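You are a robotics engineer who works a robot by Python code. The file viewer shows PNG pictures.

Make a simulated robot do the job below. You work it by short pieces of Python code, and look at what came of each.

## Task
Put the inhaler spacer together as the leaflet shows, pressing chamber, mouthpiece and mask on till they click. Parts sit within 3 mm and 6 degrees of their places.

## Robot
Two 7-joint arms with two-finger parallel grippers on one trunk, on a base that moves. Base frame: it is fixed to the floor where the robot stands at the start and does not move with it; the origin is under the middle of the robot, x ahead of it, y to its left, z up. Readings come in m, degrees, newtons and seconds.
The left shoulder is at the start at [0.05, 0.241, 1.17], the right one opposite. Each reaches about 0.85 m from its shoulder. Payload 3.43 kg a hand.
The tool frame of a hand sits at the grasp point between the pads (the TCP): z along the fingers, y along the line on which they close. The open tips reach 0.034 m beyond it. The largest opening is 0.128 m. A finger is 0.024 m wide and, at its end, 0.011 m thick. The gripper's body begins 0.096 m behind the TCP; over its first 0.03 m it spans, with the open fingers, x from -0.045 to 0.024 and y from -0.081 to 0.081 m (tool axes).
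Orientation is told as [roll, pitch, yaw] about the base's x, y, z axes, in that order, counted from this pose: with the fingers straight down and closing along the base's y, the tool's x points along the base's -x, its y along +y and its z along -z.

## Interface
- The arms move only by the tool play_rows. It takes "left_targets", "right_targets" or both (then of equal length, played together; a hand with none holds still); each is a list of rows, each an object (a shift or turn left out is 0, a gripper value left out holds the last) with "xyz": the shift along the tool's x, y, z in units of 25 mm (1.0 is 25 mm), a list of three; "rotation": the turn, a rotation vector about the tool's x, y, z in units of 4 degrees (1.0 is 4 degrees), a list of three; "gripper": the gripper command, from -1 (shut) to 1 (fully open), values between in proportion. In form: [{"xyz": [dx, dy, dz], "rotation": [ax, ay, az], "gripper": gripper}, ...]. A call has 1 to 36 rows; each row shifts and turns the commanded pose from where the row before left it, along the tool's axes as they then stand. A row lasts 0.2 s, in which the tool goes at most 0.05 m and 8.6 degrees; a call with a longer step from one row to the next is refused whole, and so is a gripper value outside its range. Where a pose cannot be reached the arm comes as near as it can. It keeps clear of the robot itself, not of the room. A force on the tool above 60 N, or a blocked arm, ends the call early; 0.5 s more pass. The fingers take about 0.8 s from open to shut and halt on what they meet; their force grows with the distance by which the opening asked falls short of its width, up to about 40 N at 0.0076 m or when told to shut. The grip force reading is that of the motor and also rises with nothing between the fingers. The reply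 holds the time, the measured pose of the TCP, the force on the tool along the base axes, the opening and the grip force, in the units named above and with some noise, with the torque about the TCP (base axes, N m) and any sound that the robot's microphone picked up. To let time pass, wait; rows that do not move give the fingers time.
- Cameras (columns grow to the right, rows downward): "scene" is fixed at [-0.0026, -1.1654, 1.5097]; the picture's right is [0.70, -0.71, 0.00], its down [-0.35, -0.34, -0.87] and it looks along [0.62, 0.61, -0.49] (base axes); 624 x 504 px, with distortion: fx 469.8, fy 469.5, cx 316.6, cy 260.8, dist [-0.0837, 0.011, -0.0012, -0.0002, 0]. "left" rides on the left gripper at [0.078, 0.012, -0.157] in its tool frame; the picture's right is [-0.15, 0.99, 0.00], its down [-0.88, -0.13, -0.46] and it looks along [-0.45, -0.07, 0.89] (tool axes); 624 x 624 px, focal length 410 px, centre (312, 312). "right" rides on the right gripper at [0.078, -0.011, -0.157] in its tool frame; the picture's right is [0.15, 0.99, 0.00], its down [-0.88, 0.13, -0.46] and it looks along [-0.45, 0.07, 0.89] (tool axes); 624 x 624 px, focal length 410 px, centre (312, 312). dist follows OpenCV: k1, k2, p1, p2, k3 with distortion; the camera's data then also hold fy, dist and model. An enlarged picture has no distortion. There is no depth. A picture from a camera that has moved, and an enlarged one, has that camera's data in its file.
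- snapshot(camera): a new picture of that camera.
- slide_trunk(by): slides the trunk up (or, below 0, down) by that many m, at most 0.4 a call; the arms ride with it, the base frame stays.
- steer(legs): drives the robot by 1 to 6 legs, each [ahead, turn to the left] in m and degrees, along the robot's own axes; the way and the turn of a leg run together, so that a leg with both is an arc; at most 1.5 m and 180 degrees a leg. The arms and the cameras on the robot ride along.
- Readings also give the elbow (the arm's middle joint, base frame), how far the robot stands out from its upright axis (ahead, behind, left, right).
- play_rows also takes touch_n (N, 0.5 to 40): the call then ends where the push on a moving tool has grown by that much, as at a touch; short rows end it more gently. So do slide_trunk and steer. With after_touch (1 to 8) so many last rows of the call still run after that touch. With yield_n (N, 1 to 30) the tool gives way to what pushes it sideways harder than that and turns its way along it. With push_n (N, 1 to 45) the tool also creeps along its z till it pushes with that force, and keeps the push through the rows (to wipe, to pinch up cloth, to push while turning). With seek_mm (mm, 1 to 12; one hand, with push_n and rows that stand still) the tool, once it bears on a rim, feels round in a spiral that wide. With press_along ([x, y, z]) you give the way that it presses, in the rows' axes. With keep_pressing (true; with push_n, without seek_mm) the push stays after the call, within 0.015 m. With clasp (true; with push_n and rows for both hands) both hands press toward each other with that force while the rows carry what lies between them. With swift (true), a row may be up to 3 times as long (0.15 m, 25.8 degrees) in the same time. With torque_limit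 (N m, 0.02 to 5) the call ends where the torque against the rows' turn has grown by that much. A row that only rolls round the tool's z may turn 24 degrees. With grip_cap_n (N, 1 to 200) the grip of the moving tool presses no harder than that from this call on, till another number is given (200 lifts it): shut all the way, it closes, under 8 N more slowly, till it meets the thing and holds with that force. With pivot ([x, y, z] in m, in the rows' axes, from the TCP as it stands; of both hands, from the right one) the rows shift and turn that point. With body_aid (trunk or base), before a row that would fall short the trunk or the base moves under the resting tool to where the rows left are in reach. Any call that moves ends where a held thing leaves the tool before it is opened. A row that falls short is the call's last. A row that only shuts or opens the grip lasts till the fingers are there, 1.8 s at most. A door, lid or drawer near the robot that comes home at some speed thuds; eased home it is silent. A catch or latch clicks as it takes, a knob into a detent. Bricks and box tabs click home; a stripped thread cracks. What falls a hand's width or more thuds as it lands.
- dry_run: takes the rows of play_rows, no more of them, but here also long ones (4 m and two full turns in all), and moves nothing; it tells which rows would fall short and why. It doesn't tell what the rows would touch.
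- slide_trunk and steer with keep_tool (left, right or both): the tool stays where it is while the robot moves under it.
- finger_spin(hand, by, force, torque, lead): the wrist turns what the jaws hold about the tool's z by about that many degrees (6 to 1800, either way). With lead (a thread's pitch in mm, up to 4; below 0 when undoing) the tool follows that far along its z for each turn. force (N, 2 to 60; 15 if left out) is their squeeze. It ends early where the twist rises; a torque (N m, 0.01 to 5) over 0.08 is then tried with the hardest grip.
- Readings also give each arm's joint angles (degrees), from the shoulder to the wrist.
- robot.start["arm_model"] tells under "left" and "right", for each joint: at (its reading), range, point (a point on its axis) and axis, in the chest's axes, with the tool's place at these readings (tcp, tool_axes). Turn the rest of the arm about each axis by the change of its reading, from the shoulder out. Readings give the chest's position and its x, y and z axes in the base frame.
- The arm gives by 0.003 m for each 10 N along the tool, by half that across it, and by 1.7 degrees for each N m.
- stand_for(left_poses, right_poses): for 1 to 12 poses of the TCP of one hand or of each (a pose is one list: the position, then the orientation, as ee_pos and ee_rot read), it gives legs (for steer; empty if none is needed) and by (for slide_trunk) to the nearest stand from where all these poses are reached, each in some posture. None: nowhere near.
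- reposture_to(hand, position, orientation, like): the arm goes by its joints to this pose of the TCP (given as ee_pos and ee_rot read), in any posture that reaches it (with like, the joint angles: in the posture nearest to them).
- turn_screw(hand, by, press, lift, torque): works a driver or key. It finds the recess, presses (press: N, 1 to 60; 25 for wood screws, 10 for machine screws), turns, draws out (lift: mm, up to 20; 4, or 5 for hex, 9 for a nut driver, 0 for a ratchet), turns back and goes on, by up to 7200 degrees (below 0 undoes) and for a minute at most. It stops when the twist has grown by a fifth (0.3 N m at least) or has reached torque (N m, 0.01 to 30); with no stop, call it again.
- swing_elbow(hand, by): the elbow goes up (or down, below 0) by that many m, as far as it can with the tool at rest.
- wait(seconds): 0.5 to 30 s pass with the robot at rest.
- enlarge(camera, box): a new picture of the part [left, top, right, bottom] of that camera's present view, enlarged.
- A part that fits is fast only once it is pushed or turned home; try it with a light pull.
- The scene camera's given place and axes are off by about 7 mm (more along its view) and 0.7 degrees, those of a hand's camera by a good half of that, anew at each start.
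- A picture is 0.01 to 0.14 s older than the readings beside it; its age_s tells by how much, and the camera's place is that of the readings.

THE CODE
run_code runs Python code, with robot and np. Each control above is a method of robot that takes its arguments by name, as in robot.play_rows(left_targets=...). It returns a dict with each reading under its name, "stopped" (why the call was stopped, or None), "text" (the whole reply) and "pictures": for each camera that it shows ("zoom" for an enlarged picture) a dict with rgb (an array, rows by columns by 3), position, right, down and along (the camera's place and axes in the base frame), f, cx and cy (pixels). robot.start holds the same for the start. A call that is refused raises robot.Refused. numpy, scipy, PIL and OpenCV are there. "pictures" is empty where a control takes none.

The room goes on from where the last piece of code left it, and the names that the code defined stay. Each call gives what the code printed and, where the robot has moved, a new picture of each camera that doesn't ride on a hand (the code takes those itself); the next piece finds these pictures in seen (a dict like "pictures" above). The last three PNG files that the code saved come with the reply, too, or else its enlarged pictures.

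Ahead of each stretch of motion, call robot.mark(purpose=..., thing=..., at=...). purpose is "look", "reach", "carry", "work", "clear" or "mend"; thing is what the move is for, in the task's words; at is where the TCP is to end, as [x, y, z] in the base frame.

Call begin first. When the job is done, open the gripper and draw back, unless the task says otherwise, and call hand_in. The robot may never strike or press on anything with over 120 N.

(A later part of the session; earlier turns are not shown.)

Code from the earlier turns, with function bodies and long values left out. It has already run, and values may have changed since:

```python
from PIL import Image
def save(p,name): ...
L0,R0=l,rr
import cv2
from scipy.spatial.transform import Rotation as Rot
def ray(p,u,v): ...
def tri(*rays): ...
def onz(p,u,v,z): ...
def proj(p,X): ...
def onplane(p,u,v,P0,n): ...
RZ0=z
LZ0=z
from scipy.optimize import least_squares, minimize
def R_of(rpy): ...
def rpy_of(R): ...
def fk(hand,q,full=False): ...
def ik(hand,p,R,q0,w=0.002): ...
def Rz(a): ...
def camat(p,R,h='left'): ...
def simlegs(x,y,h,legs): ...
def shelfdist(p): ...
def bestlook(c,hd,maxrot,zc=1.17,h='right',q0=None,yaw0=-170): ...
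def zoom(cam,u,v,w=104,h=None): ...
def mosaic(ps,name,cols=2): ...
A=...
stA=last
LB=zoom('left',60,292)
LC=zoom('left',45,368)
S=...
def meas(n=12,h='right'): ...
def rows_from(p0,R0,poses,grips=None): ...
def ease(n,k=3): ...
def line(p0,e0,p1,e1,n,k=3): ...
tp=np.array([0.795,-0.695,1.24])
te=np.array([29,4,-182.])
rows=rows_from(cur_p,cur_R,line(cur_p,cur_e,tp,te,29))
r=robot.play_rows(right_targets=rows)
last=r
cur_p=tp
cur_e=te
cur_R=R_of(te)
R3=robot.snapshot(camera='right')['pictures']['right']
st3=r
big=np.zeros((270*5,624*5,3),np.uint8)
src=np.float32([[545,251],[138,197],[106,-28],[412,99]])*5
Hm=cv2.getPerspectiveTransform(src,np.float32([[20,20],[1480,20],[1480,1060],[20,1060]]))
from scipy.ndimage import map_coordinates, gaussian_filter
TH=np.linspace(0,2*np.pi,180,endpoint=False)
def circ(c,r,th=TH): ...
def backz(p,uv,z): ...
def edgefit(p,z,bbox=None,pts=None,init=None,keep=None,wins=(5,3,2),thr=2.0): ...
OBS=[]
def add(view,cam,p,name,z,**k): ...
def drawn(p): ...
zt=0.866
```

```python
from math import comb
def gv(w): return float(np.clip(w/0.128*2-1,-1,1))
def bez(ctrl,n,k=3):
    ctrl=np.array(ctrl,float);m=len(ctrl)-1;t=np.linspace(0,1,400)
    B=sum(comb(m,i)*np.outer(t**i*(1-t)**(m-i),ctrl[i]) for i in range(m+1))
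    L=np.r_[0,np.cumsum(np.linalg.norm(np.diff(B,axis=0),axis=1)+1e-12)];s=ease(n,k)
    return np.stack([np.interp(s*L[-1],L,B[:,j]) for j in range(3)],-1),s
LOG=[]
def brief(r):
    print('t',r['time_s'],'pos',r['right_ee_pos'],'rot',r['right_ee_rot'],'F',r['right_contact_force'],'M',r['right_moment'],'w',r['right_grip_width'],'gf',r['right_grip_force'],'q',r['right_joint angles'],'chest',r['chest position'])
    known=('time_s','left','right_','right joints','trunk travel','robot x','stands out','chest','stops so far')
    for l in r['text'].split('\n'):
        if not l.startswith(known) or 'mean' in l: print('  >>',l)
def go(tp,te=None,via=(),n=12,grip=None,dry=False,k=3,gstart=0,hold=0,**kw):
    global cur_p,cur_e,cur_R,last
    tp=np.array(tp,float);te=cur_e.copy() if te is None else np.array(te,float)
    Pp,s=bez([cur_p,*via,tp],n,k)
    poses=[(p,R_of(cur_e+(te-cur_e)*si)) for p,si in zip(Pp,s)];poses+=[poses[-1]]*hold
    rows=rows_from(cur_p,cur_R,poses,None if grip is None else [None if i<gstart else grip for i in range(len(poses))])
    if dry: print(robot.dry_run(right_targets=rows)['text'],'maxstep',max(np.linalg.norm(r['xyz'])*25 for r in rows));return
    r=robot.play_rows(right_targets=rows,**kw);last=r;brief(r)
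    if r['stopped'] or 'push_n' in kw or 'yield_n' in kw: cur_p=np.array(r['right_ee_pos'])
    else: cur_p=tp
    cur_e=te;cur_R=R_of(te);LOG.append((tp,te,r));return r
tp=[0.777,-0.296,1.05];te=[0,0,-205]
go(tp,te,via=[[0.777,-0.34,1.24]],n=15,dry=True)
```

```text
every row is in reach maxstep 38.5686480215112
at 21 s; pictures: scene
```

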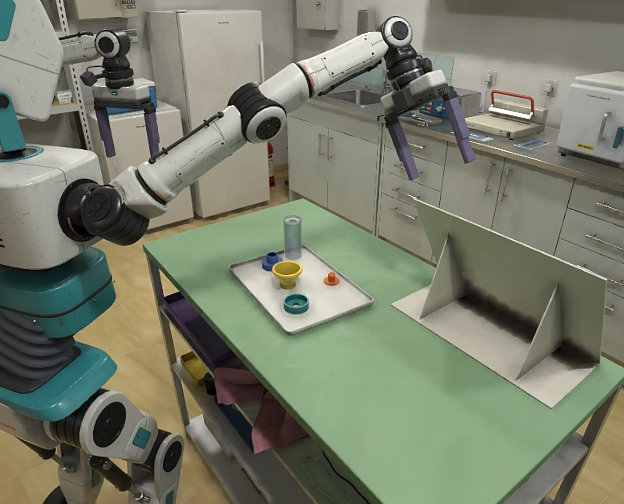

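```python
robot.mark(purpose='reach',thing='chamber',at=tp)
r=go(tp,te,via=[[0.777,-0.34,1.24]],n=16,grip=gv(0.08),gstart=6);stB=r
R4=robot.snapshot(camera='right')['pictures']['right']; save(R4,'r.png')
print({k:v for k,v in R4.items() if k!='rgb'})
SB=zoom('scene',292,205,130);save(SB,'a.png')
```

```text
t 24.8 pos [0.7781, -0.2942, 1.0505] rot [-0.1, 0.2, 155.1] F [0.3, 0.7, -0.1] M [0.01, 0.05, 0.0] w 0.0799 gf 0.0 q [-47.3, 138.5, 36.9, 72.9, -54.3, 80.9, 64.1] chest [0.1329, -0.178, 1.1697]
{'position': array([ 0.8516, -0.3166,  1.2075]), 'right': array([-0.2845, -0.9586, -0.0029]), 'down': array([-0.8557,  0.2526,  0.4517]), 'along': array([-0.4323,  0.131 , -0.8922]), 'f': 410.1, 'cx': 312.0, 'cy': 312.0, 'age_s': 0.015}
at 25 s; pictures: scene, r.png, a.png
```

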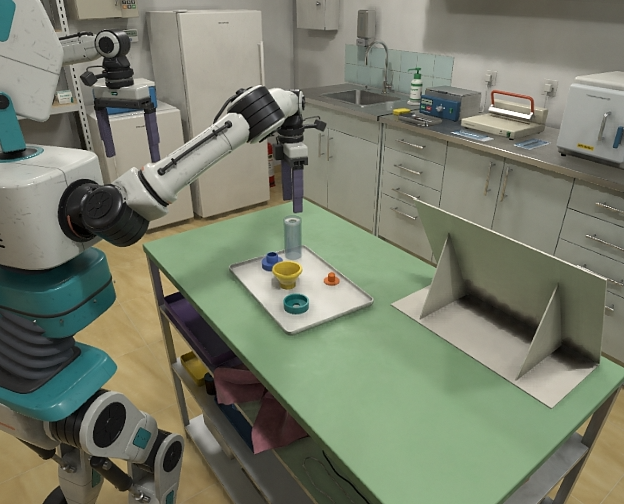

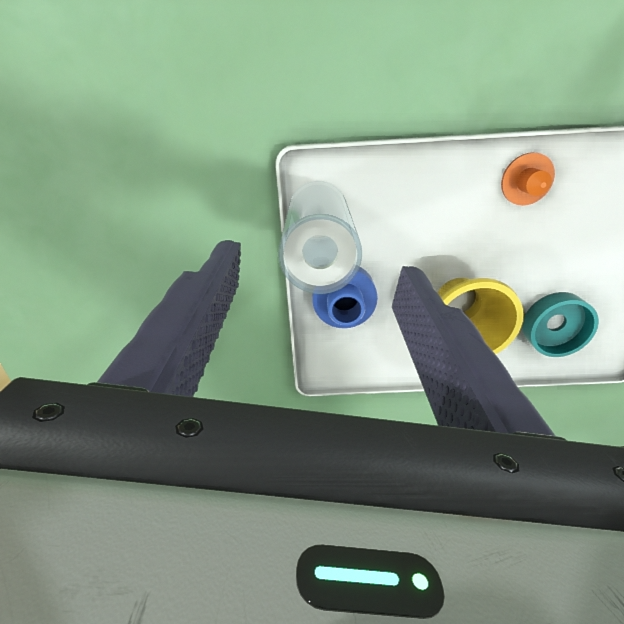

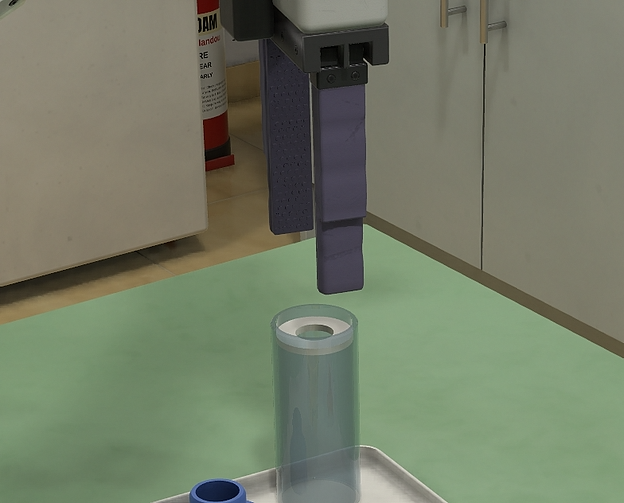

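```python
B={n:zoom('right',u,v,w) for n,(u,v,w) in dict(teal=(561,324,104),mask=(482,315,104),valve=(528,178,104),blue=(345,298,104),chamber=(321,238,124)).items()}
print({k:v for k,v in B['teal'].items() if k!='rgb'})
BF1=zoom('right',215,272,104);BF2=zoom('right',422,298,104)
SF=zoom('scene',293,205,70)
mosaic([B['teal'],B['mask'],B['valve'],B['blue']],'a.png')
mosaic([B['chamber'],SF,BF1,BF2],'b.png')
```

```text
{'position': array([ 0.8516, -0.3166,  1.2075]), 'right': array([-0.2845, -0.9586, -0.0029]), 'down': array([-0.8557,  0.2526,  0.4517]), 'along': array([-0.4323,  0.131 , -0.8922]), 'f': 2460.7, 'cx': -1182.0, 'cy': 240.0, 'age_s': 0.015}
at 25 s; pictures: a.png, b.png
```

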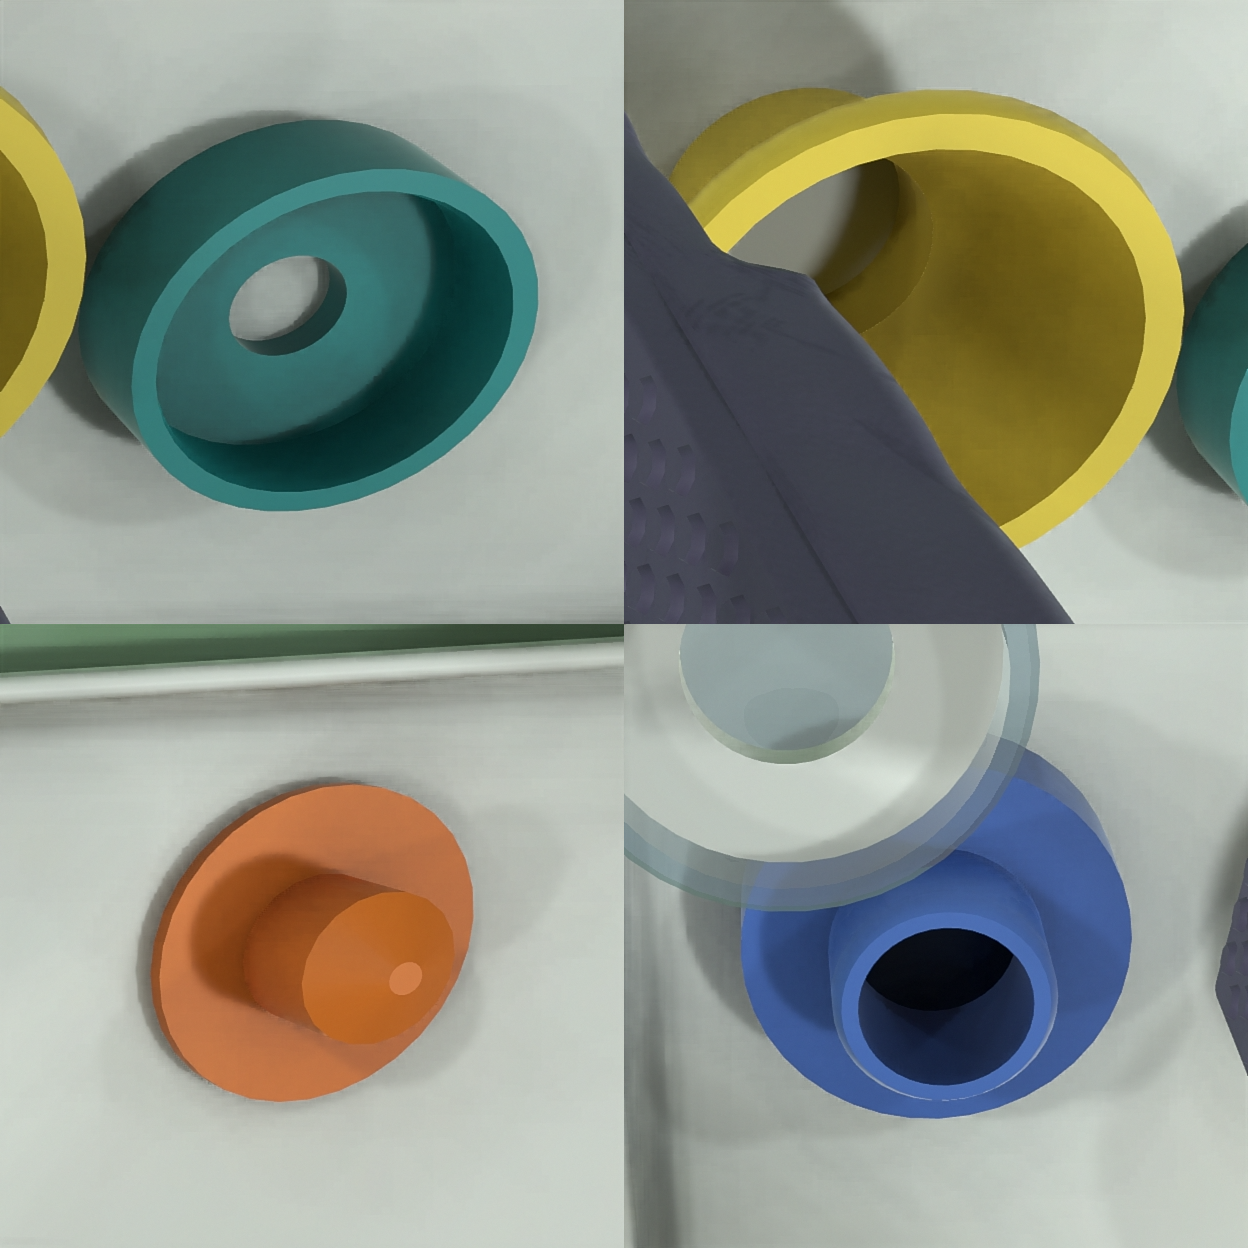

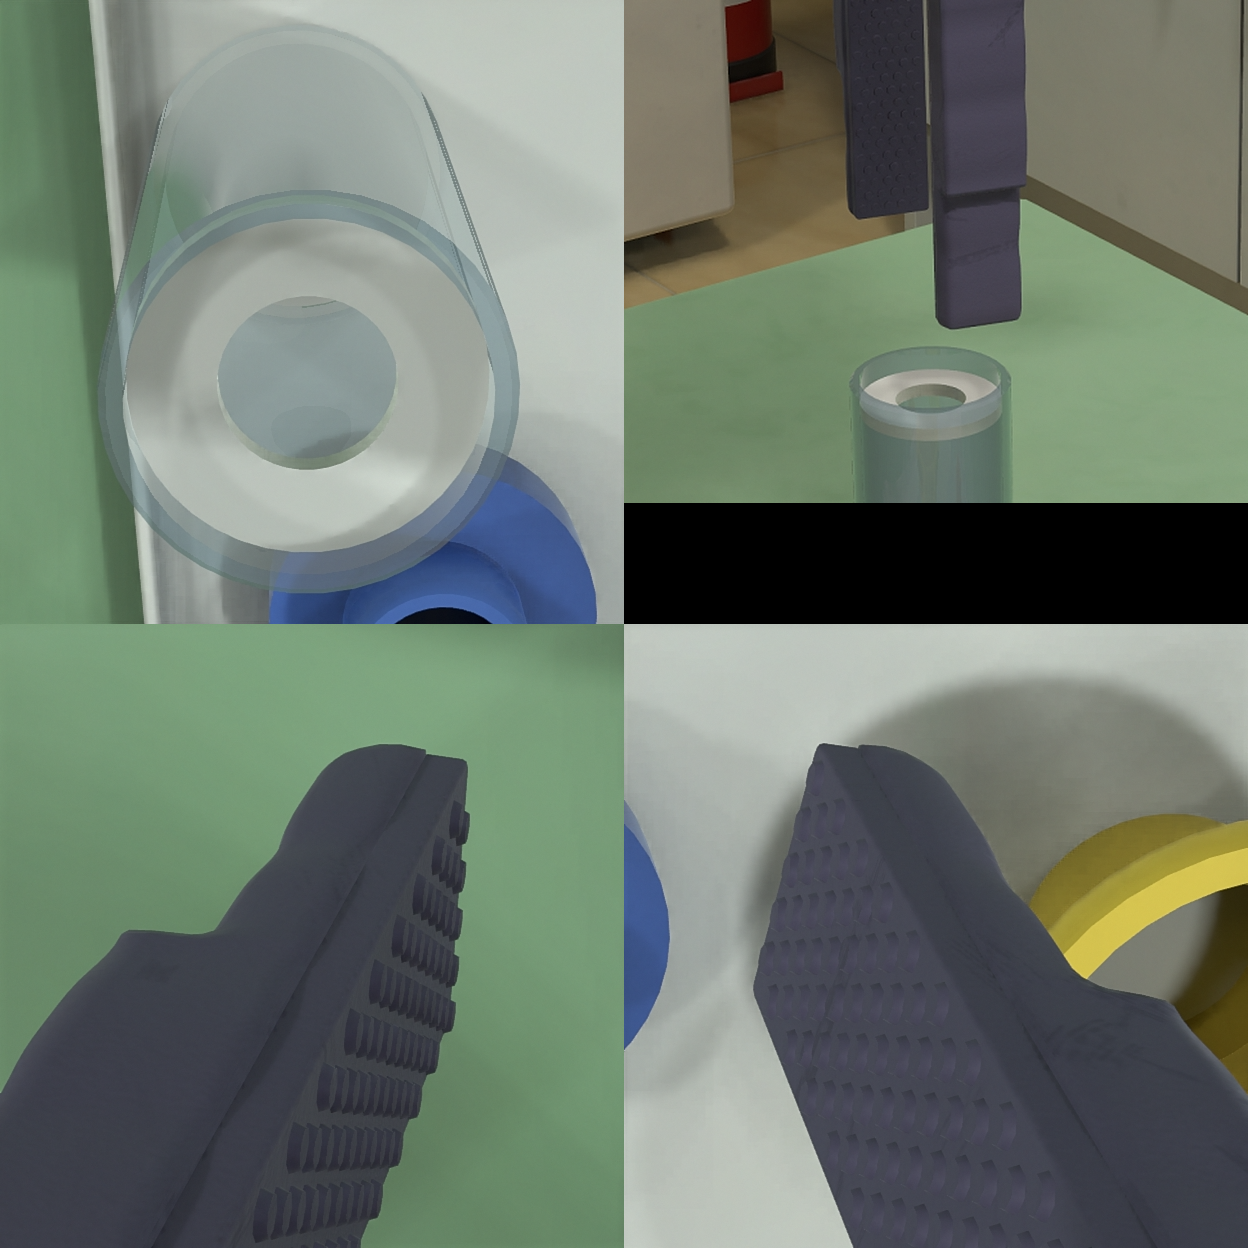

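```python
add('B','right',B['teal'],'teal.out',zt+.018,bbox=[132,168,538,511]);add('B','right',B['teal'],'teal.in',zt+.018,bbox=[156,191,514,492]);add('B','right',B['teal'],'teal.hole',zt+.005,bbox=[229,255,347,355])
kp=lambda u,v:(v<1.0*u+135)&(u>100)
add('B','right',B['mask'],'mask.in',zt+.05,pts=[(110,246),(322,149),(521,315),(385,523)],keep=kp);add('B','right',B['mask'],'mask.out',zt+.05,pts=[(90,221),(328,113),(559,315),(400,543)],keep=kp)
add('B','right',B['valve'],'valve.fl',zt+.003,bbox=[159,160,474,478])
add('B','right',B['blue'],'blue.in',zt+.036,bbox=[234,303,410,461]);add('B','right',B['blue'],'blue.sk',zt+.016,pts=[(117,315),(310,495),(507,312),(420,163)],keep=lambda u,v:(v>295)|(u>410))
add('B','right',B['chamber'],'ch.hole',zt+.108,bbox=[217,296,397,469]);add('B','right',B['chamber'],'ch.out',zt+.115,bbox=[98,189,520,593]);add('B','right',B['chamber'],'ch.bot',zt,pts=[(176,90),(298,25),(418,90)],keep=lambda u,v:v<95)
add('B','right',B['chamber'],'ch.in',zt+.115,bbox=[122,218,496,574],keep=lambda u,v:v<330)
add('B','right',B['valve'],'valve.tip',zt+.026,bbox=[389,338,422,371],wins=(2,2));add('A','right',A['valve'],'valve.tip',zt+.026,bbox=[275,339,295,359],wins=(2,2))
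add('A','right',A['valve'],'valve.fl',zt+.003,bbox=[208,213,410,409],keep=lambda u,v:(v-311)>0.55*(u-309)-10)
OBS[:]=[o for o in OBS if o['name']!='valve.bot']
def axes(p): 
    M=np.array([p['right'],p['down'],p['along']]).T;u,_,vt=np.linalg.svd(M);return u@vt
def corr(p,d,e=None):
    M=axes(p);pos=p['position']+M@d[:3];M=M@Rot.from_rotvec(d[3:]).as_matrix()
    if e is not None: pos=pos+e[:3];M=Rot.from_rotvec(e[3:]).as_matrix()@M
    q=dict(p);q.update(position=pos,right=M[:,0],down=M[:,1],along=M[:,2]);return q
def cres(p,E,c,r):
    W=backz(p,E,c[2]);d=W-c;d/=np.linalg.norm(d,axis=1)[:,None];X=c+r*d;t=np.c_[-d[:,1],d[:,0],0*d[:,0]]
    a=proj(p,X);tt=proj(p,X+1e-5*t)-a;tt/=np.linalg.norm(tt,axis=1)[:,None]
    return (E-a)[:,0]*tt[:,1]-(E-a)[:,1]*tt[:,0]
# nominal mount from the readings
Ms=[];Ps=[]
for p,st in [(R0,robot.start),(A['teal'],stA),(R3,st3),(R4,stB)]:
    Rt=R_of(st['right_ee_rot']);Ms.append(Rt.T@axes(p));Ps.append(Rt.T@(p['position']-st['right_ee_pos']));print(Ps[-1],Ms[-1][:,2])
MN=Rot.from_matrix(np.array(Ms)).mean().as_matrix();PN=np.mean(Ps,0)
def toolof(p):
    Rt=axes(p)@MN.T;return p['position']-Rt@PN,Rt
FP=[('right',BF1,(467,138),(1,-1)),('right',BF2,(196,120),(1,1)),('right',BF2,(129,366),(-1,1)),('scene',SF,(304,210),(1,-1)),('scene',SF,(232,219),(-1,-1))]
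def BA():
    views=sorted({o['view'] for o in OBS if o['cam']!='scene'});names=sorted({o['name'].split('@')[0] for o in OBS});parts=sorted({o['name'].split('.')[0]+(o['name'].split('@')[1] if '@' in o['name'] else '') for o in OBS})
    idx={};x0=[]
    def reg(k,v): idx[k]=slice(len(x0),len(x0)+len(v));x0.extend(v)
    pk=lambda o:o['name'].split('.')[0]+(o['name'].split('@')[1] if '@' in o['name'] else '')
    for c in('scene','left','right'): reg(c,[0]*6)
    for v in views: reg('v'+v,[0]*6)
    for pt in parts: reg(pt,list([o for o in OBS if pk(o)==pt][0]['x'][:2]))
    for n in names: o=[o for o in OBS if o['name'].split('@')[0]==n][0];reg(n,[o['z']-zt,o['x'][2]])
    reg('zt',[zt]);reg('fing',[0.011,0.0005,0.034])
    def f(x):
        res=[]
        for o in OBS:
            p=corr(o['p'],x[idx[o['cam']]],None if o['cam']=='scene' else x[idx['v'+o['view']]]);h,r=x[idx[o['name'].split('@')[0]]]
            E=o['E'][::3];res.append(cres(p,E,np.r_[x[idx[pk(o)]],x[idx['zt']][0]+h],r)/1.0)
        for n in names:
            if n.endswith('bot'): res.append([x[idx[n]][0]/1e-4])
        tp_,Rt=toolof(corr(R4,np.zeros(6),x[idx['vB']]));a,b,c=x[idx['fing']]
        for cam,p,uv,(sx,sy) in FP:
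            q=corr(p,x[idx[cam]],None if cam=='scene' else x[idx['vB']]);res.append((proj(q,tp_+Rt@[sx*a,sy*(0.04+b),c])[0]-uv)/(2.5 if cam=='scene' else 6))
        res.append((x[idx['fing']]-[0.011,0.0005,0.034])/0.0008)
        res.append(x[idx['scene']]/([.005,.005,.012]+[np.radians(.5)]*3))
        for c in('left','right'): res.append(x[idx[c]]/([.003,.003,.006]+[np.radians(.3)]*3))
        for v in views: res.append(x[idx['v'+v]]/([.0006]*3+[np.radians(.12)]*3))
        return np.concatenate(res)
    s=least_squares(f,np.array(x0,float),x_scale=1e-3,method='lm');sd=np.sqrt(np.diag(np.linalg.inv(s.jac.T@s.jac)))
    print('rms',np.sqrt((s.fun**2).mean()))
    for k in idx: print(k,s.x[idx[k]],'+-',(sd[idx[k]]*1000).round(1))
    return {k:s.x[idx[k]] for k in idx}
G=BA()
```

```text
B teal.out [ 0.6133 -0.4824  0.0294] 179 0.27
B teal.in [ 0.6133 -0.4824  0.0258] 180 0.24
B teal.hole [ 0.6131 -0.4825  0.0088] 173 0.22
B mask.in [ 0.6627 -0.3986  0.0313] 99 0.26
B mask.out [ 0.6627 -0.3986  0.0362] 95 0.3
B valve.fl [ 0.7517 -0.4653  0.0202] 180 0.27
B blue.in [ 0.6973 -0.2999  0.0122] 180 0.15
B blue.sk [ 0.6971 -0.2998  0.0285] 125 0.23
B ch.hole [ 0.7752 -0.2982  0.0107] 162 0.3
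B ch.out [ 0.7756 -0.2983  0.0243] 172 0.35
B ch.bot [ 0.7746 -0.2979  0.0245] 54 0.63
B ch.in [ 0.7753 -0.2983  0.0214] 66 0.22
B valve.tip [ 0.7515 -0.4657  0.002 ] 180 0.1
A valve.tip [ 0.7495 -0.4616  0.002 ] 180 0.13
A valve.fl [ 0.7493 -0.4615  0.0202] 96 0.19
[ 0.0782 -0.0119 -0.1559] [-0.4494  0.0679  0.8907]
[ 0.078  -0.0104 -0.1559] [-0.4518  0.0656  0.8897]
[ 0.0753 -0.0126 -0.1571] [-0.4502  0.0662  0.8905]
[ 0.0766 -0.0109 -0.1567] [-0.4504  0.0647  0.8905]
rms 0.3023781782084047
scene [-0.0054 -0.0013  0.0037 -0.0087 -0.0016 -0.0022] +- [2.2 1.1 2.5 0.6 1.8 1.1]
left [ 0.0017 -0.004   0.0041  0.0034  0.0002 -0.0025] +- [1.3 1.3 1.5 1.9 2.2 2.4]
right [-0.0039  0.0017 -0.0034  0.003   0.0023 -0.    ] +- [0.4 0.5 1.  1.2 1.5 2. ]
vA [ 0.0004 -0.      0.0007 -0.0007  0.0015  0.0003] +- [0.5 0.5 0.4 1.2 1.2 1.4]
vB [-0.0005 -0.0002 -0.0008 -0.0004  0.0022 -0.0004] +- [0.5 0.5 0.5 1.3 1.2 1.4]
vL [ 0.     -0.0001 -0.     -0.001  -0.0002  0.0001] +- [0.6 0.6 0.6 1.7 1.6 1.7]
vL0 [-0.0001  0.0001 -0.0001  0.0009  0.0003  0.0003] +- [0.6 0.6 0.6 1.7 1.6 1.8]
vR0 [ 0.0002  0.0001  0.0002  0.0001 -0.0015  0.0004] +- [0.5 0.6 0.5 1.6 1.4 1.9]
blue [ 0.6953 -0.2972] +- [0.5 0.5]
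ch [ 0.7741 -0.2951] +- [0.5 0.5]
mask [ 0.6599 -0.3977] +- [0.4 0.5]
teal [ 0.61   -0.4829] +- [0.5 0.6]
valve [ 0.7511 -0.465 ] +- [0.6 0.6]
blue.in [0.0357 0.0124] +- [0.1 0. ]
blue.sk [0.0157 0.0289] +- [0.1 0.1]
ch.bot [0.0001 0.0249] +- [0.1 0.1]
ch.hole [0.1075 0.0109] +- [0.3 0. ]
ch.in [0.1145 0.0219] +- [0.5 0.1]
ch.out [0.1136 0.0249] +- [0.3 0.1]
mask.bot [-0.0001  0.0206] +- [0.1 0.1]
mask.in [0.0497 0.0318] +- [0.2 0.1]
mask.out [0.0497 0.0369] +- [0.2 0.1]
teal.bot [-0.      0.0298] +- [0.1 0.1]
teal.hole [0.0049 0.0089] +- [0.1 0. ]
teal.in [0.0179 0.0263] +- [0.1 0.1]
teal.out [0.0179 0.0299] +- [0.1 0.1]
valve.fl [0.0037 0.0205] +- [0.1 0. ]
valve.tip [0.0277 0.002 ] +- [0.1 0. ]
zt [0.8642] +- [1.1]
fing [0.0115 0.0006 0.0339] +- [0.3 0.3 0.8]
at 25 s; pictures: none, as the robot has not moved
```

```python
tB,RB=toolof(corr(R4,np.zeros(6),G['vB']));print(tB,rpy_of(RB))
ZT=G['zt'][0]
off=tB-cur_p;print('off',off)
tp=np.r_[G['ch'],ZT+0.097]-off
robot.mark(purpose='reach',thing='chamber',at=tp.tolist())
r=go(tp,n=6,grip=-1,gstart=6,hold=1,grip_cap_n=200)
R5=robot.snapshot(camera='right')['pictures']['right']; save(R5,'r.png');print(toolof(R5)[0],rpy_of(toolof(R5)[1]))
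Sg=zoom('scene',293,237,70);C1=zoom('right',312,320,200);mosaic([Sg,C1],'a.png')
```

```text
[ 0.7768 -0.2945  1.0502] [ -0.0884   0.1066 155.0221]
off [-0.0002  0.0015  0.0002]
t 27.6 pos [0.7759, -0.2964, 0.9619] rot [-0.1, 0.2, 155.1] F [0.0, 0.0, 0.9] M [0.02, 0.06, -0.02] w 0.0489 gf 39.7 q [-54.8, 136.4, 35.1, 77.9, -58.0, 69.7, 66.6] chest [0.1327, -0.1775, 1.1707]
[ 0.7747 -0.297   0.9629] [ -0.0604   0.2159 154.9564]
at 28 s; pictures: scene, r.png, a.png
```

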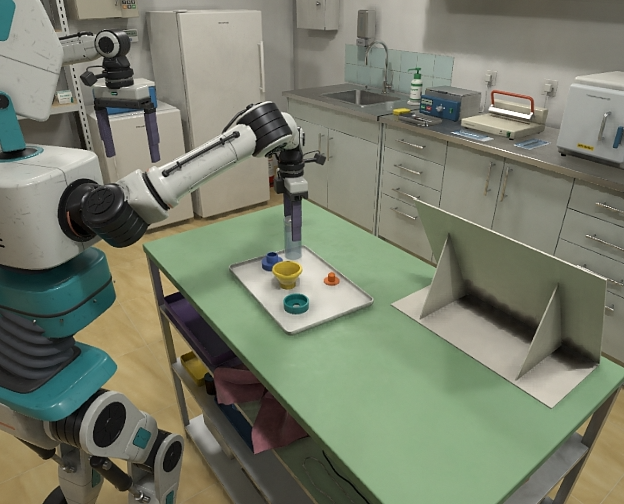

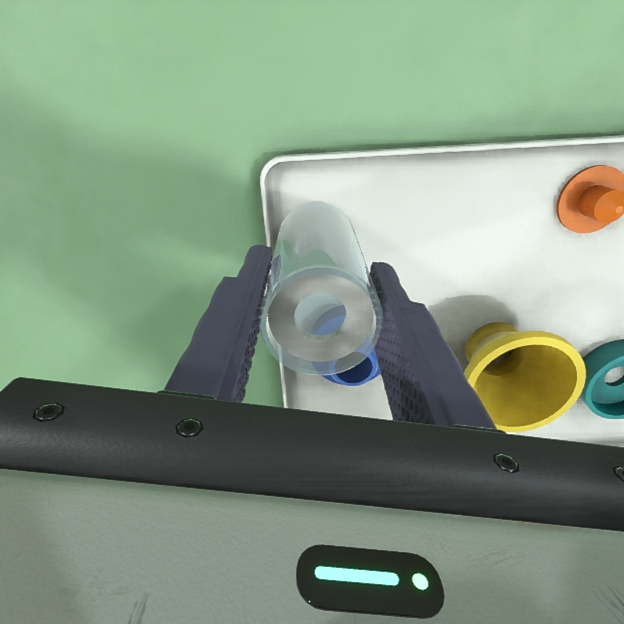

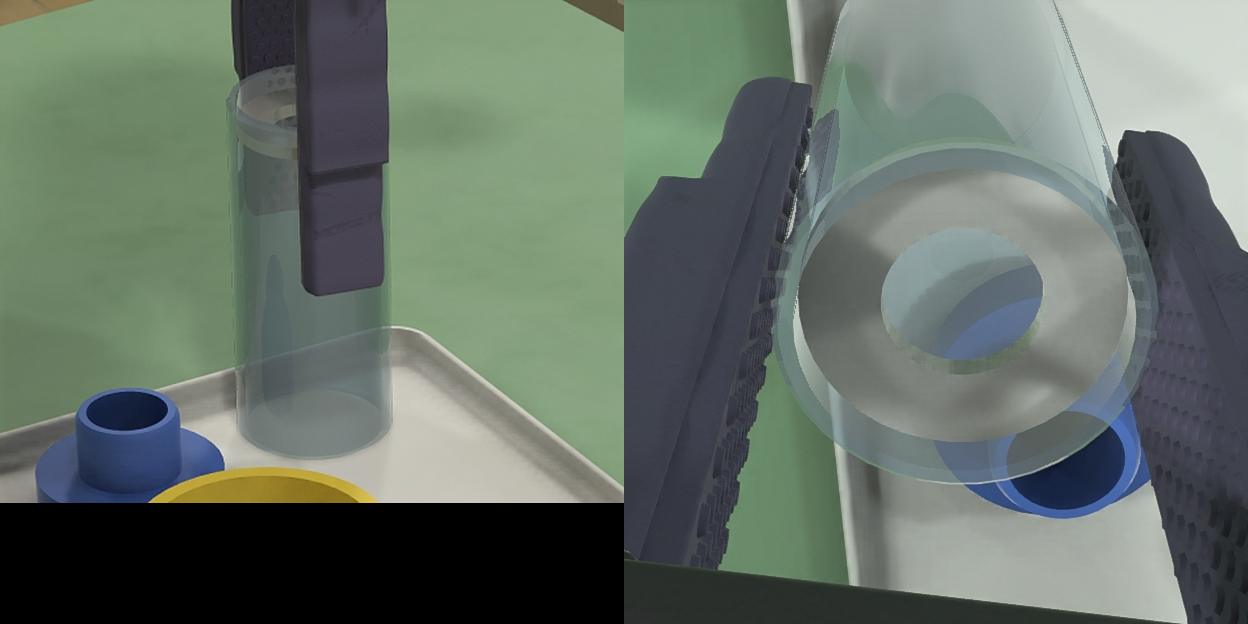

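```python
grasp_p=cur_p.copy()
tp=cur_p+np.r_[G['teal']-G['ch'],0.025]
via=[cur_p+[0,0,0.10],tp+[0,0,0.11]]
Pp,_=bez([cur_p,*via,tp],16)
for p in Pp: print(np.round([p[2]-cur_p[2],np.linalg.norm(p[:2]-G['mask'])-0.063,np.linalg.norm(p[:2]-G['blue'])-0.054],3),end=' ')
go(tp,via=via,n=16,dry=True)
assert all(p[2]-cur_p[2]>0.065 or np.linalg.norm(p[:2]-G['mask'])>0.08 for p in Pp)
robot.mark(purpose='carry',thing='chamber',at=tp.tolist())
r=go(tp,via=via,n=16)
R6=robot.snapshot(camera='right')['pictures']['right']; save(R6,'r.png');print(cur_p,toolof(R6)[0],rpy_of(toolof(R6)[1]))
Sg=zoom('scene',296,280,90);C2=zoom('right',318,280,220);mosaic([Sg,C2],'a.png')
```

```text
[0.006 0.089 0.025] [0.019 0.087 0.023] [0.038 0.076 0.017] [0.056 0.059 0.009] [0.069 0.039 0.005] [0.079 0.017 0.009] [ 0.086 -0.005  0.02 ] [ 0.091 -0.027  0.037] [ 0.093 -0.043  0.056] [ 0.092 -0.036  0.077] [ 0.087 -0.016  0.099] [0.078 0.005 0.12 ] [0.063 0.024 0.139] [0.044 0.034 0.149] [0.031 0.037 0.151] [0.025 0.037 0.152] every row is in reach maxstep 24.45319449479675
t 31.4 pos [0.6085, -0.4826, 0.9851] rot [0.1, 0.1, 155.1] F [-0.6, -1.1, -1.2] M [-0.02, 0.01, -0.03] w 0.0489 gf 40.2 q [-33.1, 75.7, 52.3, 117.7, -92.6, 111.8, 67.6] chest [0.1317, -0.177, 1.169]
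[ 0.6102 -0.4844  0.986 ] [ 0.6086 -0.4839  0.9851] [  0.2333   0.1657 155.0939]
at 31 s; pictures: scene, r.png, a.png
```

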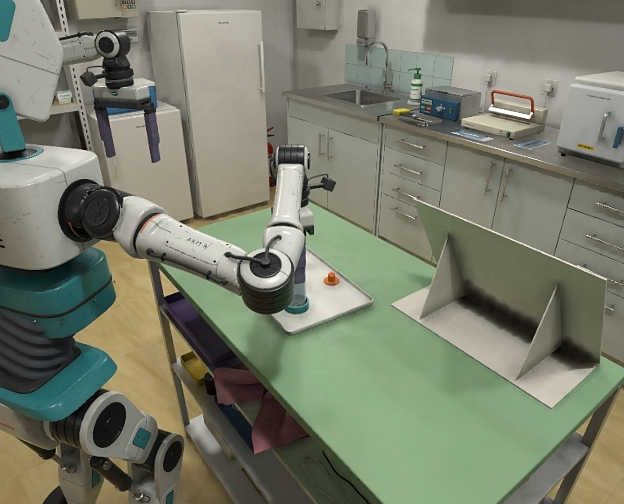

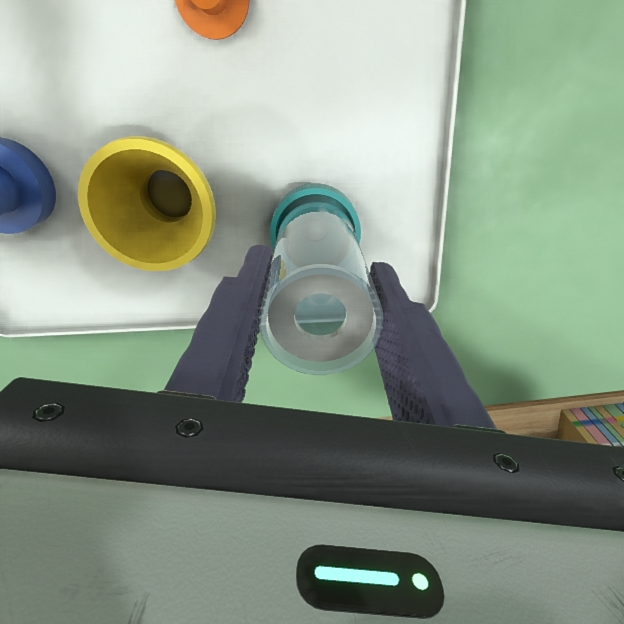

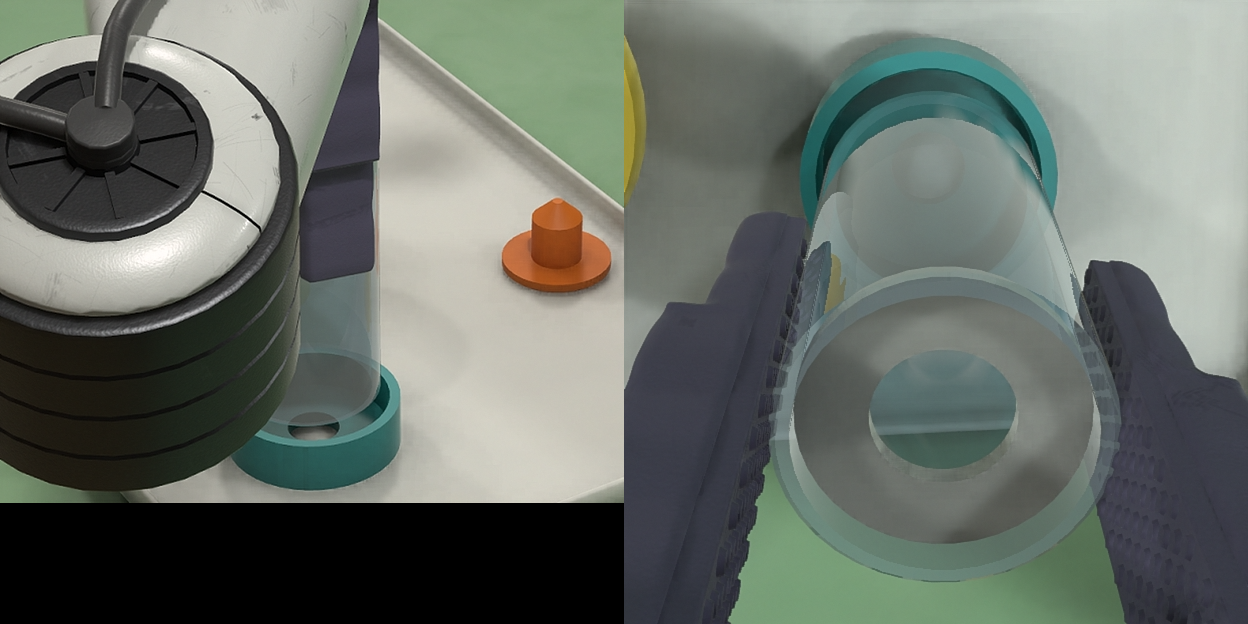

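```python
def cz(cam,u,v,w): return corr(zoom(cam,u,v,w),G[cam])
def overlay(p,circles,pts=()):
    im=p['rgb'].copy()
    for c,r in circles:
        for e in proj(p,circ(c,r)[::3]): cv2.circle(im,(int(round(e[0])),int(round(e[1]))),1,(255,0,0),-1)
    for E in pts:
        for e in E: cv2.circle(im,(int(round(e[0])),int(round(e[1]))),1,(255,255,0),-1)
    return im
def locate(p,c,r,keep=None,wins=(14,6,3,2),lab='',**k):
    x,E,sd=edgefit(p,c[2],init=[c[0],c[1],r],keep=keep,wins=wins,**k)
    s2=least_squares(lambda y:cres(p,E,np.r_[y,c[2]],r),x[:2],x_scale=1e-3)
    s3=least_squares(lambda y:cres(p,E,y,r),np.r_[x[:2],c[2]],x_scale=1e-3)
    print(lab,'free r',x,len(E),round(sd,2),'| fixed',s2.x,round(s2.fun.std(),2),'| free z',s3.x);return x,s2.x,s3.x,E
H=cz('right',316,232,110);Sx=cz('scene',296,297,70)
zb=ZT+0.0235
a=locate(H,np.r_[G['teal'],ZT+.0179],.0263,keep=lambda u,v:v<250,lab='teal.in')
b=locate(H,np.r_[G['teal']+[-.002,0.001],zb],.0249,keep=lambda u,v:v<290,lab='ch.bot',wins=(8,4,2))
c=locate(Sx,np.r_[G['teal']+[-.002,0.001],zb],.0249,keep=lambda u,v:(v>235)&(u>270),lab='S ch.bot',wins=(6,4,2))
mosaic([overlay(H,[],[a[3],b[3]]),overlay(Sx,[],[c[3]]),H,Sx],'a.png')
```

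```text
teal.in free r [ 0.6103 -0.4836  0.0262] 70 0.23 | fixed [ 0.6101 -0.4835] 0.31 | free z [ 0.61   -0.4835  0.8812]
ch.bot free r [ 0.6064 -0.4819  0.026 ] 34 0.63 | fixed [ 0.6075 -0.4826] 2.01 | free z [ 0.6097 -0.4828  0.8986]
S ch.bot free r [ 0.608  -0.4822  0.0251] 62 0.44 | fixed [ 0.608  -0.4824] 0.34 | free z [ 0.6049 -0.4857  0.8908]
at 31 s; pictures: a.png
```

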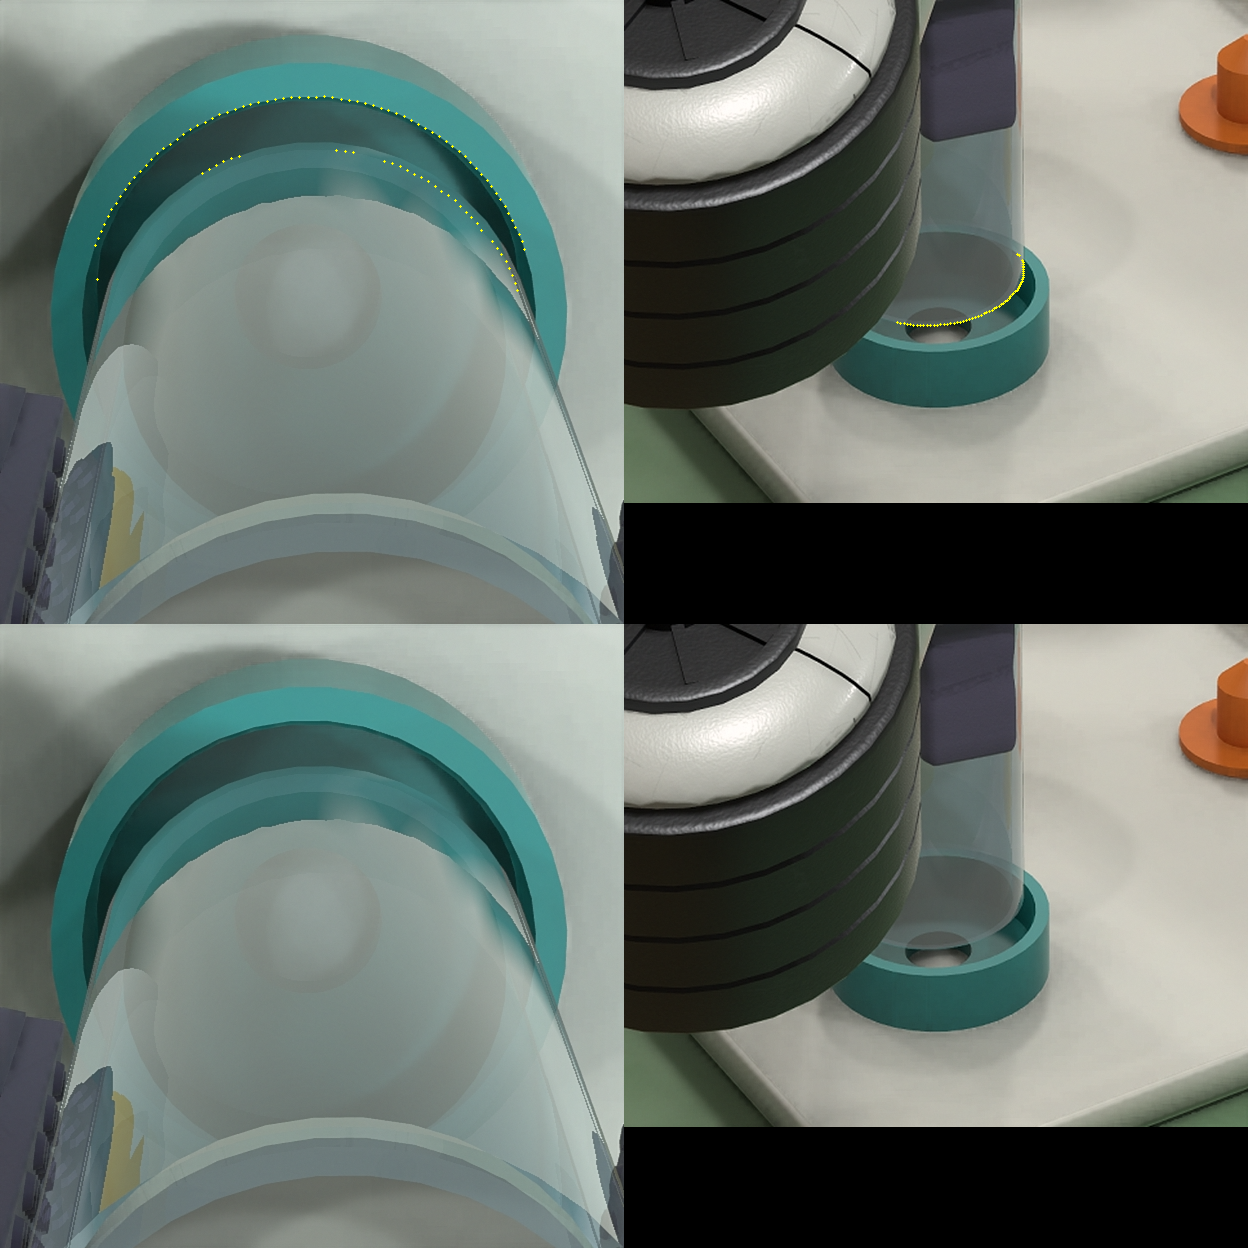

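```python
x,E,sd=edgefit(H,zb,pts=[(135,236),(312,142),(497,243)],keep=lambda u,v:v<270);print(x,len(E),sd)
b=locate(H,np.r_[x[:2],zb],x[2],keep=lambda u,v:v<270,wins=(3,2));
d1=a[1]-least_squares(lambda y:cres(H,E,np.r_[y,zb],.0249),x[:2],x_scale=1e-3).x;d2=G['teal']-c[1];print(d1,d2)
assert np.linalg.norm(d1-d2)<0.001
d=(d1+d2)/2
tp=np.r_[cur_p[:2]+d,grasp_p[2]+0.003]
robot.mark(purpose='carry',thing='chamber',at=tp.tolist())
r=go(tp,via=[np.r_[tp[:2],cur_p[2]],np.r_[tp[:2],cur_p[2]-0.002]],n=10,touch_n=5);axis_cmd=tp[:2].copy()
Sx=cz('scene',296,297,70);H=cz('right',316,232,110);mosaic([H,Sx],'a.png')
```

```text
[ 0.6076 -0.4834  0.025 ] 63 0.24973716775666072
 free r [ 0.6076 -0.4834  0.025 ] 63 0.25 | fixed [ 0.6076 -0.4834] 0.26 | free z [ 0.6076 -0.4834  0.8877]
[ 0.0024 -0.0001] [ 0.002  -0.0005]
t 33.3 pos [0.613, -0.4838, 0.9766] rot [0.2, 0.2, 155.0] F [0.6, -0.2, 0.3] M [-0.03, -0.06, 0.0] w 0.0489 gf 39.8 q [-33.3, 75.8, 50.9, 117.2, -93.5, 110.3, 67.2] chest [0.1315, -0.1769, 1.1689]
  >> stopped in row 7 (right hand): the force on the tool changed by as much as was asked; the commanded pose now lies on the row's line, as far along as the tool got
at 33 s; pictures: scene, a.png
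```

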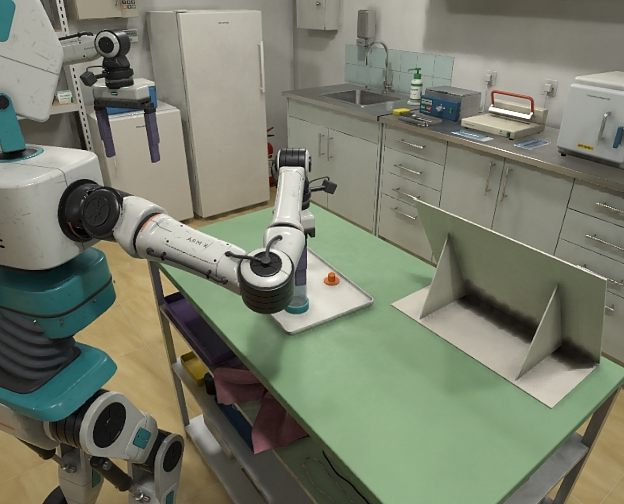

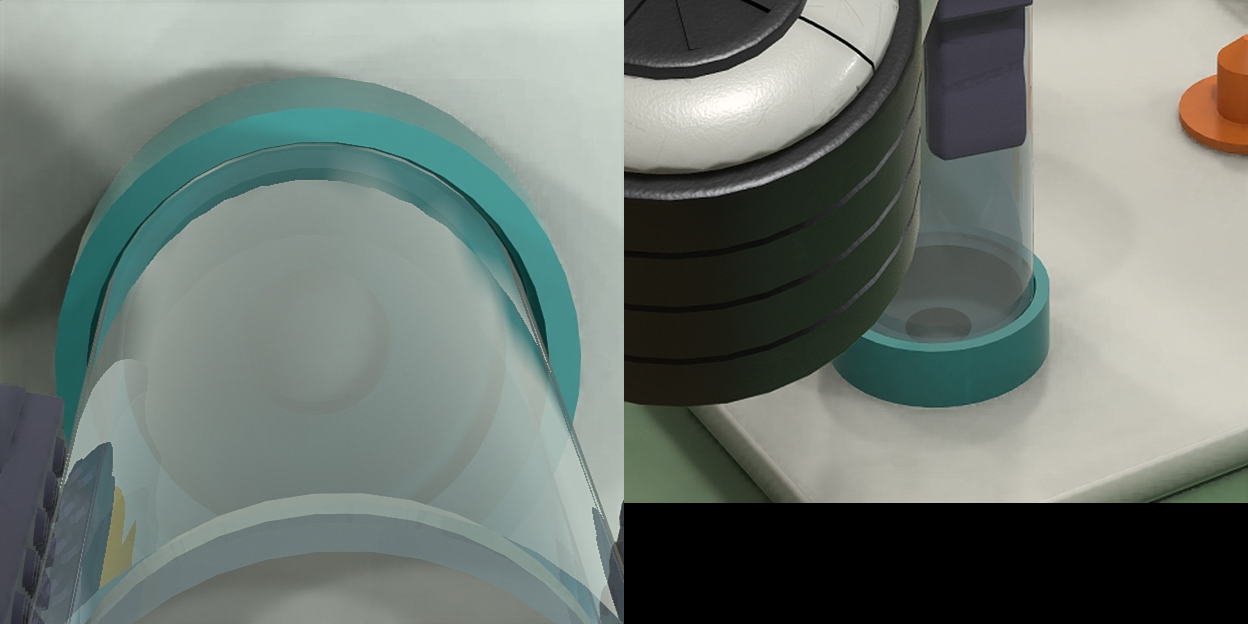

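```python
print(toolof(zoom('right',316,232,110))[0])
a=locate(H,np.r_[G['teal'],ZT+.0179],.0299,keep=lambda u,v:v<400,lab='teal.out')
zb2=zb+toolof(zoom('right',316,232,110))[0][2]-0.9851
print('zb2',zb2-ZT,least_squares(lambda y:cres(H,E,np.r_[y,zb2],.0249),x[:2],x_scale=1e-3).x)
xs,Es,sd=edgefit(Sx,zb2,pts=[(260,329),(316,340),(385,321)],keep=lambda u,v:(v>295)&(u>262));print(xs,len(Es),sd)
print(least_squares(lambda y:cres(Sx,Es,np.r_[y,zb2],.0249),xs[:2],x_scale=1e-3).x)
c=locate(Sx,np.r_[G['teal'],ZT+.0179],.0299,keep=lambda u,v:(v>270)&(u>262),lab='S teal',wins=(4,2))
Sy=cz('scene',299,303,36)
mosaic([overlay(H,[],[a[3]]),overlay(Sx,[],[Es,c[3]]),Sy],'a.png',3)
```

```text
[ 0.6122 -0.4832  0.9776]
teal.out free r [ 0.6101 -0.4827  0.0298] 94 0.25 | fixed [ 0.61   -0.4827] 0.44 | free z [ 0.6098 -0.4827  0.8813]
zb2 0.016034363395841078 [ 0.611  -0.4827]
[ 0.6121 -0.4808  0.0266] 54 0.22263793158749717
[ 0.6116 -0.4826]
S teal free r [ 0.6101 -0.483   0.0298] 60 0.26 | fixed [ 0.6101 -0.4829] 0.19 | free z [ 0.6114 -0.4816  0.8808]
at 33 s; pictures: a.png
```

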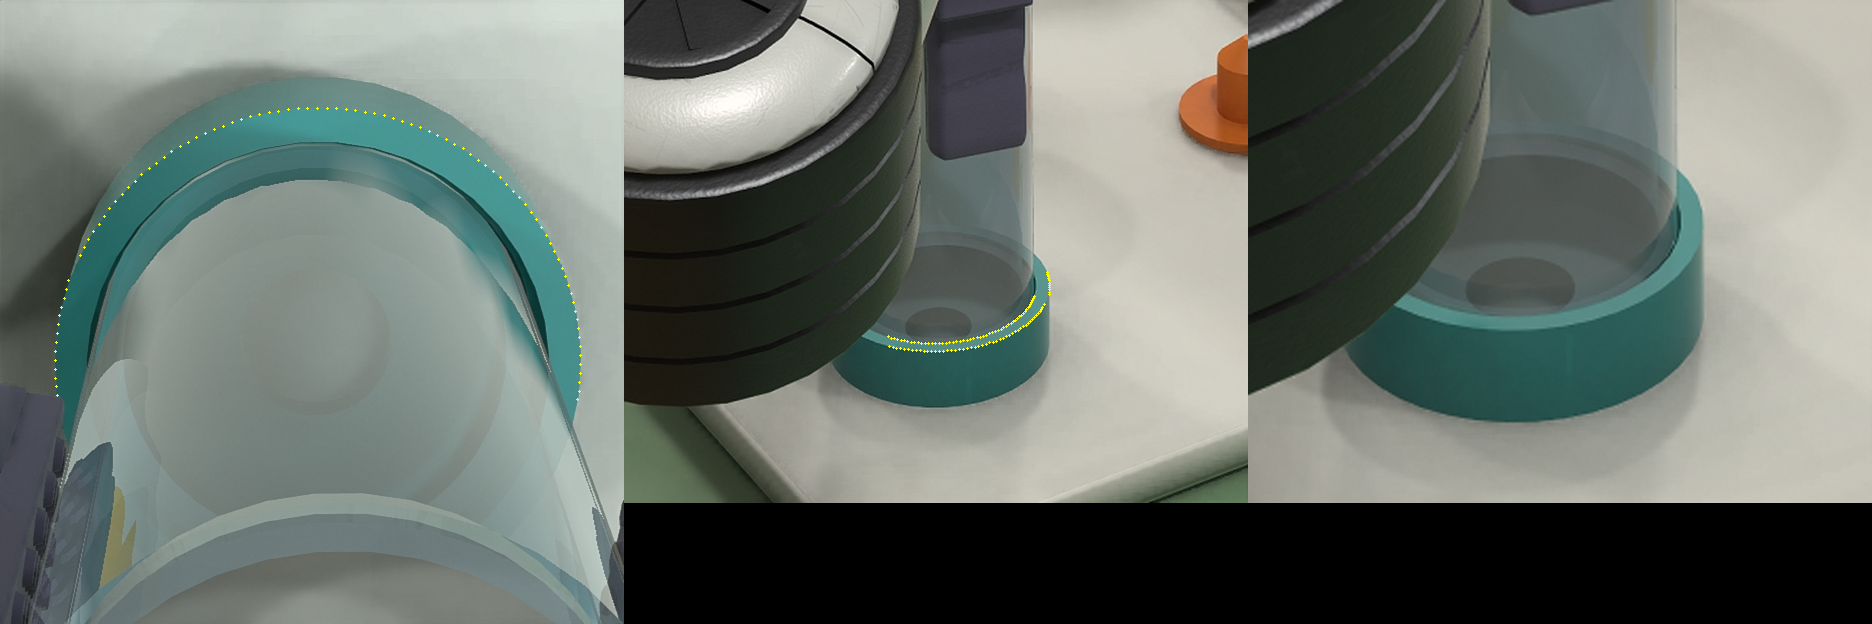

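```python
cur_p=np.r_[axis_cmd,cur_p[2]]
axis_cmd=axis_cmd+[-0.001,0]
robot.mark(purpose='work',thing='chamber',at=[*axis_cmd.tolist(),float(grasp_p[2]+0.005)])
r=go(np.r_[axis_cmd,cur_p[2]],n=1,hold=8,push_n=20)
Sx=cz('scene',296,297,70);H=cz('right',316,232,110);mosaic([H,Sx],'a.png')
```

```text
t 35.3 pos [0.6123, -0.4833, 0.9765] rot [0.0, 1.1, 155.1] F [-2.0, -1.8, 17.9] M [-0.12, -0.27, -0.02] w 0.0489 gf 39.8 q [-33.4, 75.2, 50.9, 118.0, -94.4, 109.9, 67.3] chest [0.1312, -0.1758, 1.1694]
  >> left_mean force: [0.19, 0.01, -0.05]
  >> right_mean force: [-1.99, -1.88, 18.25]
at 35 s; pictures: scene, a.png
```

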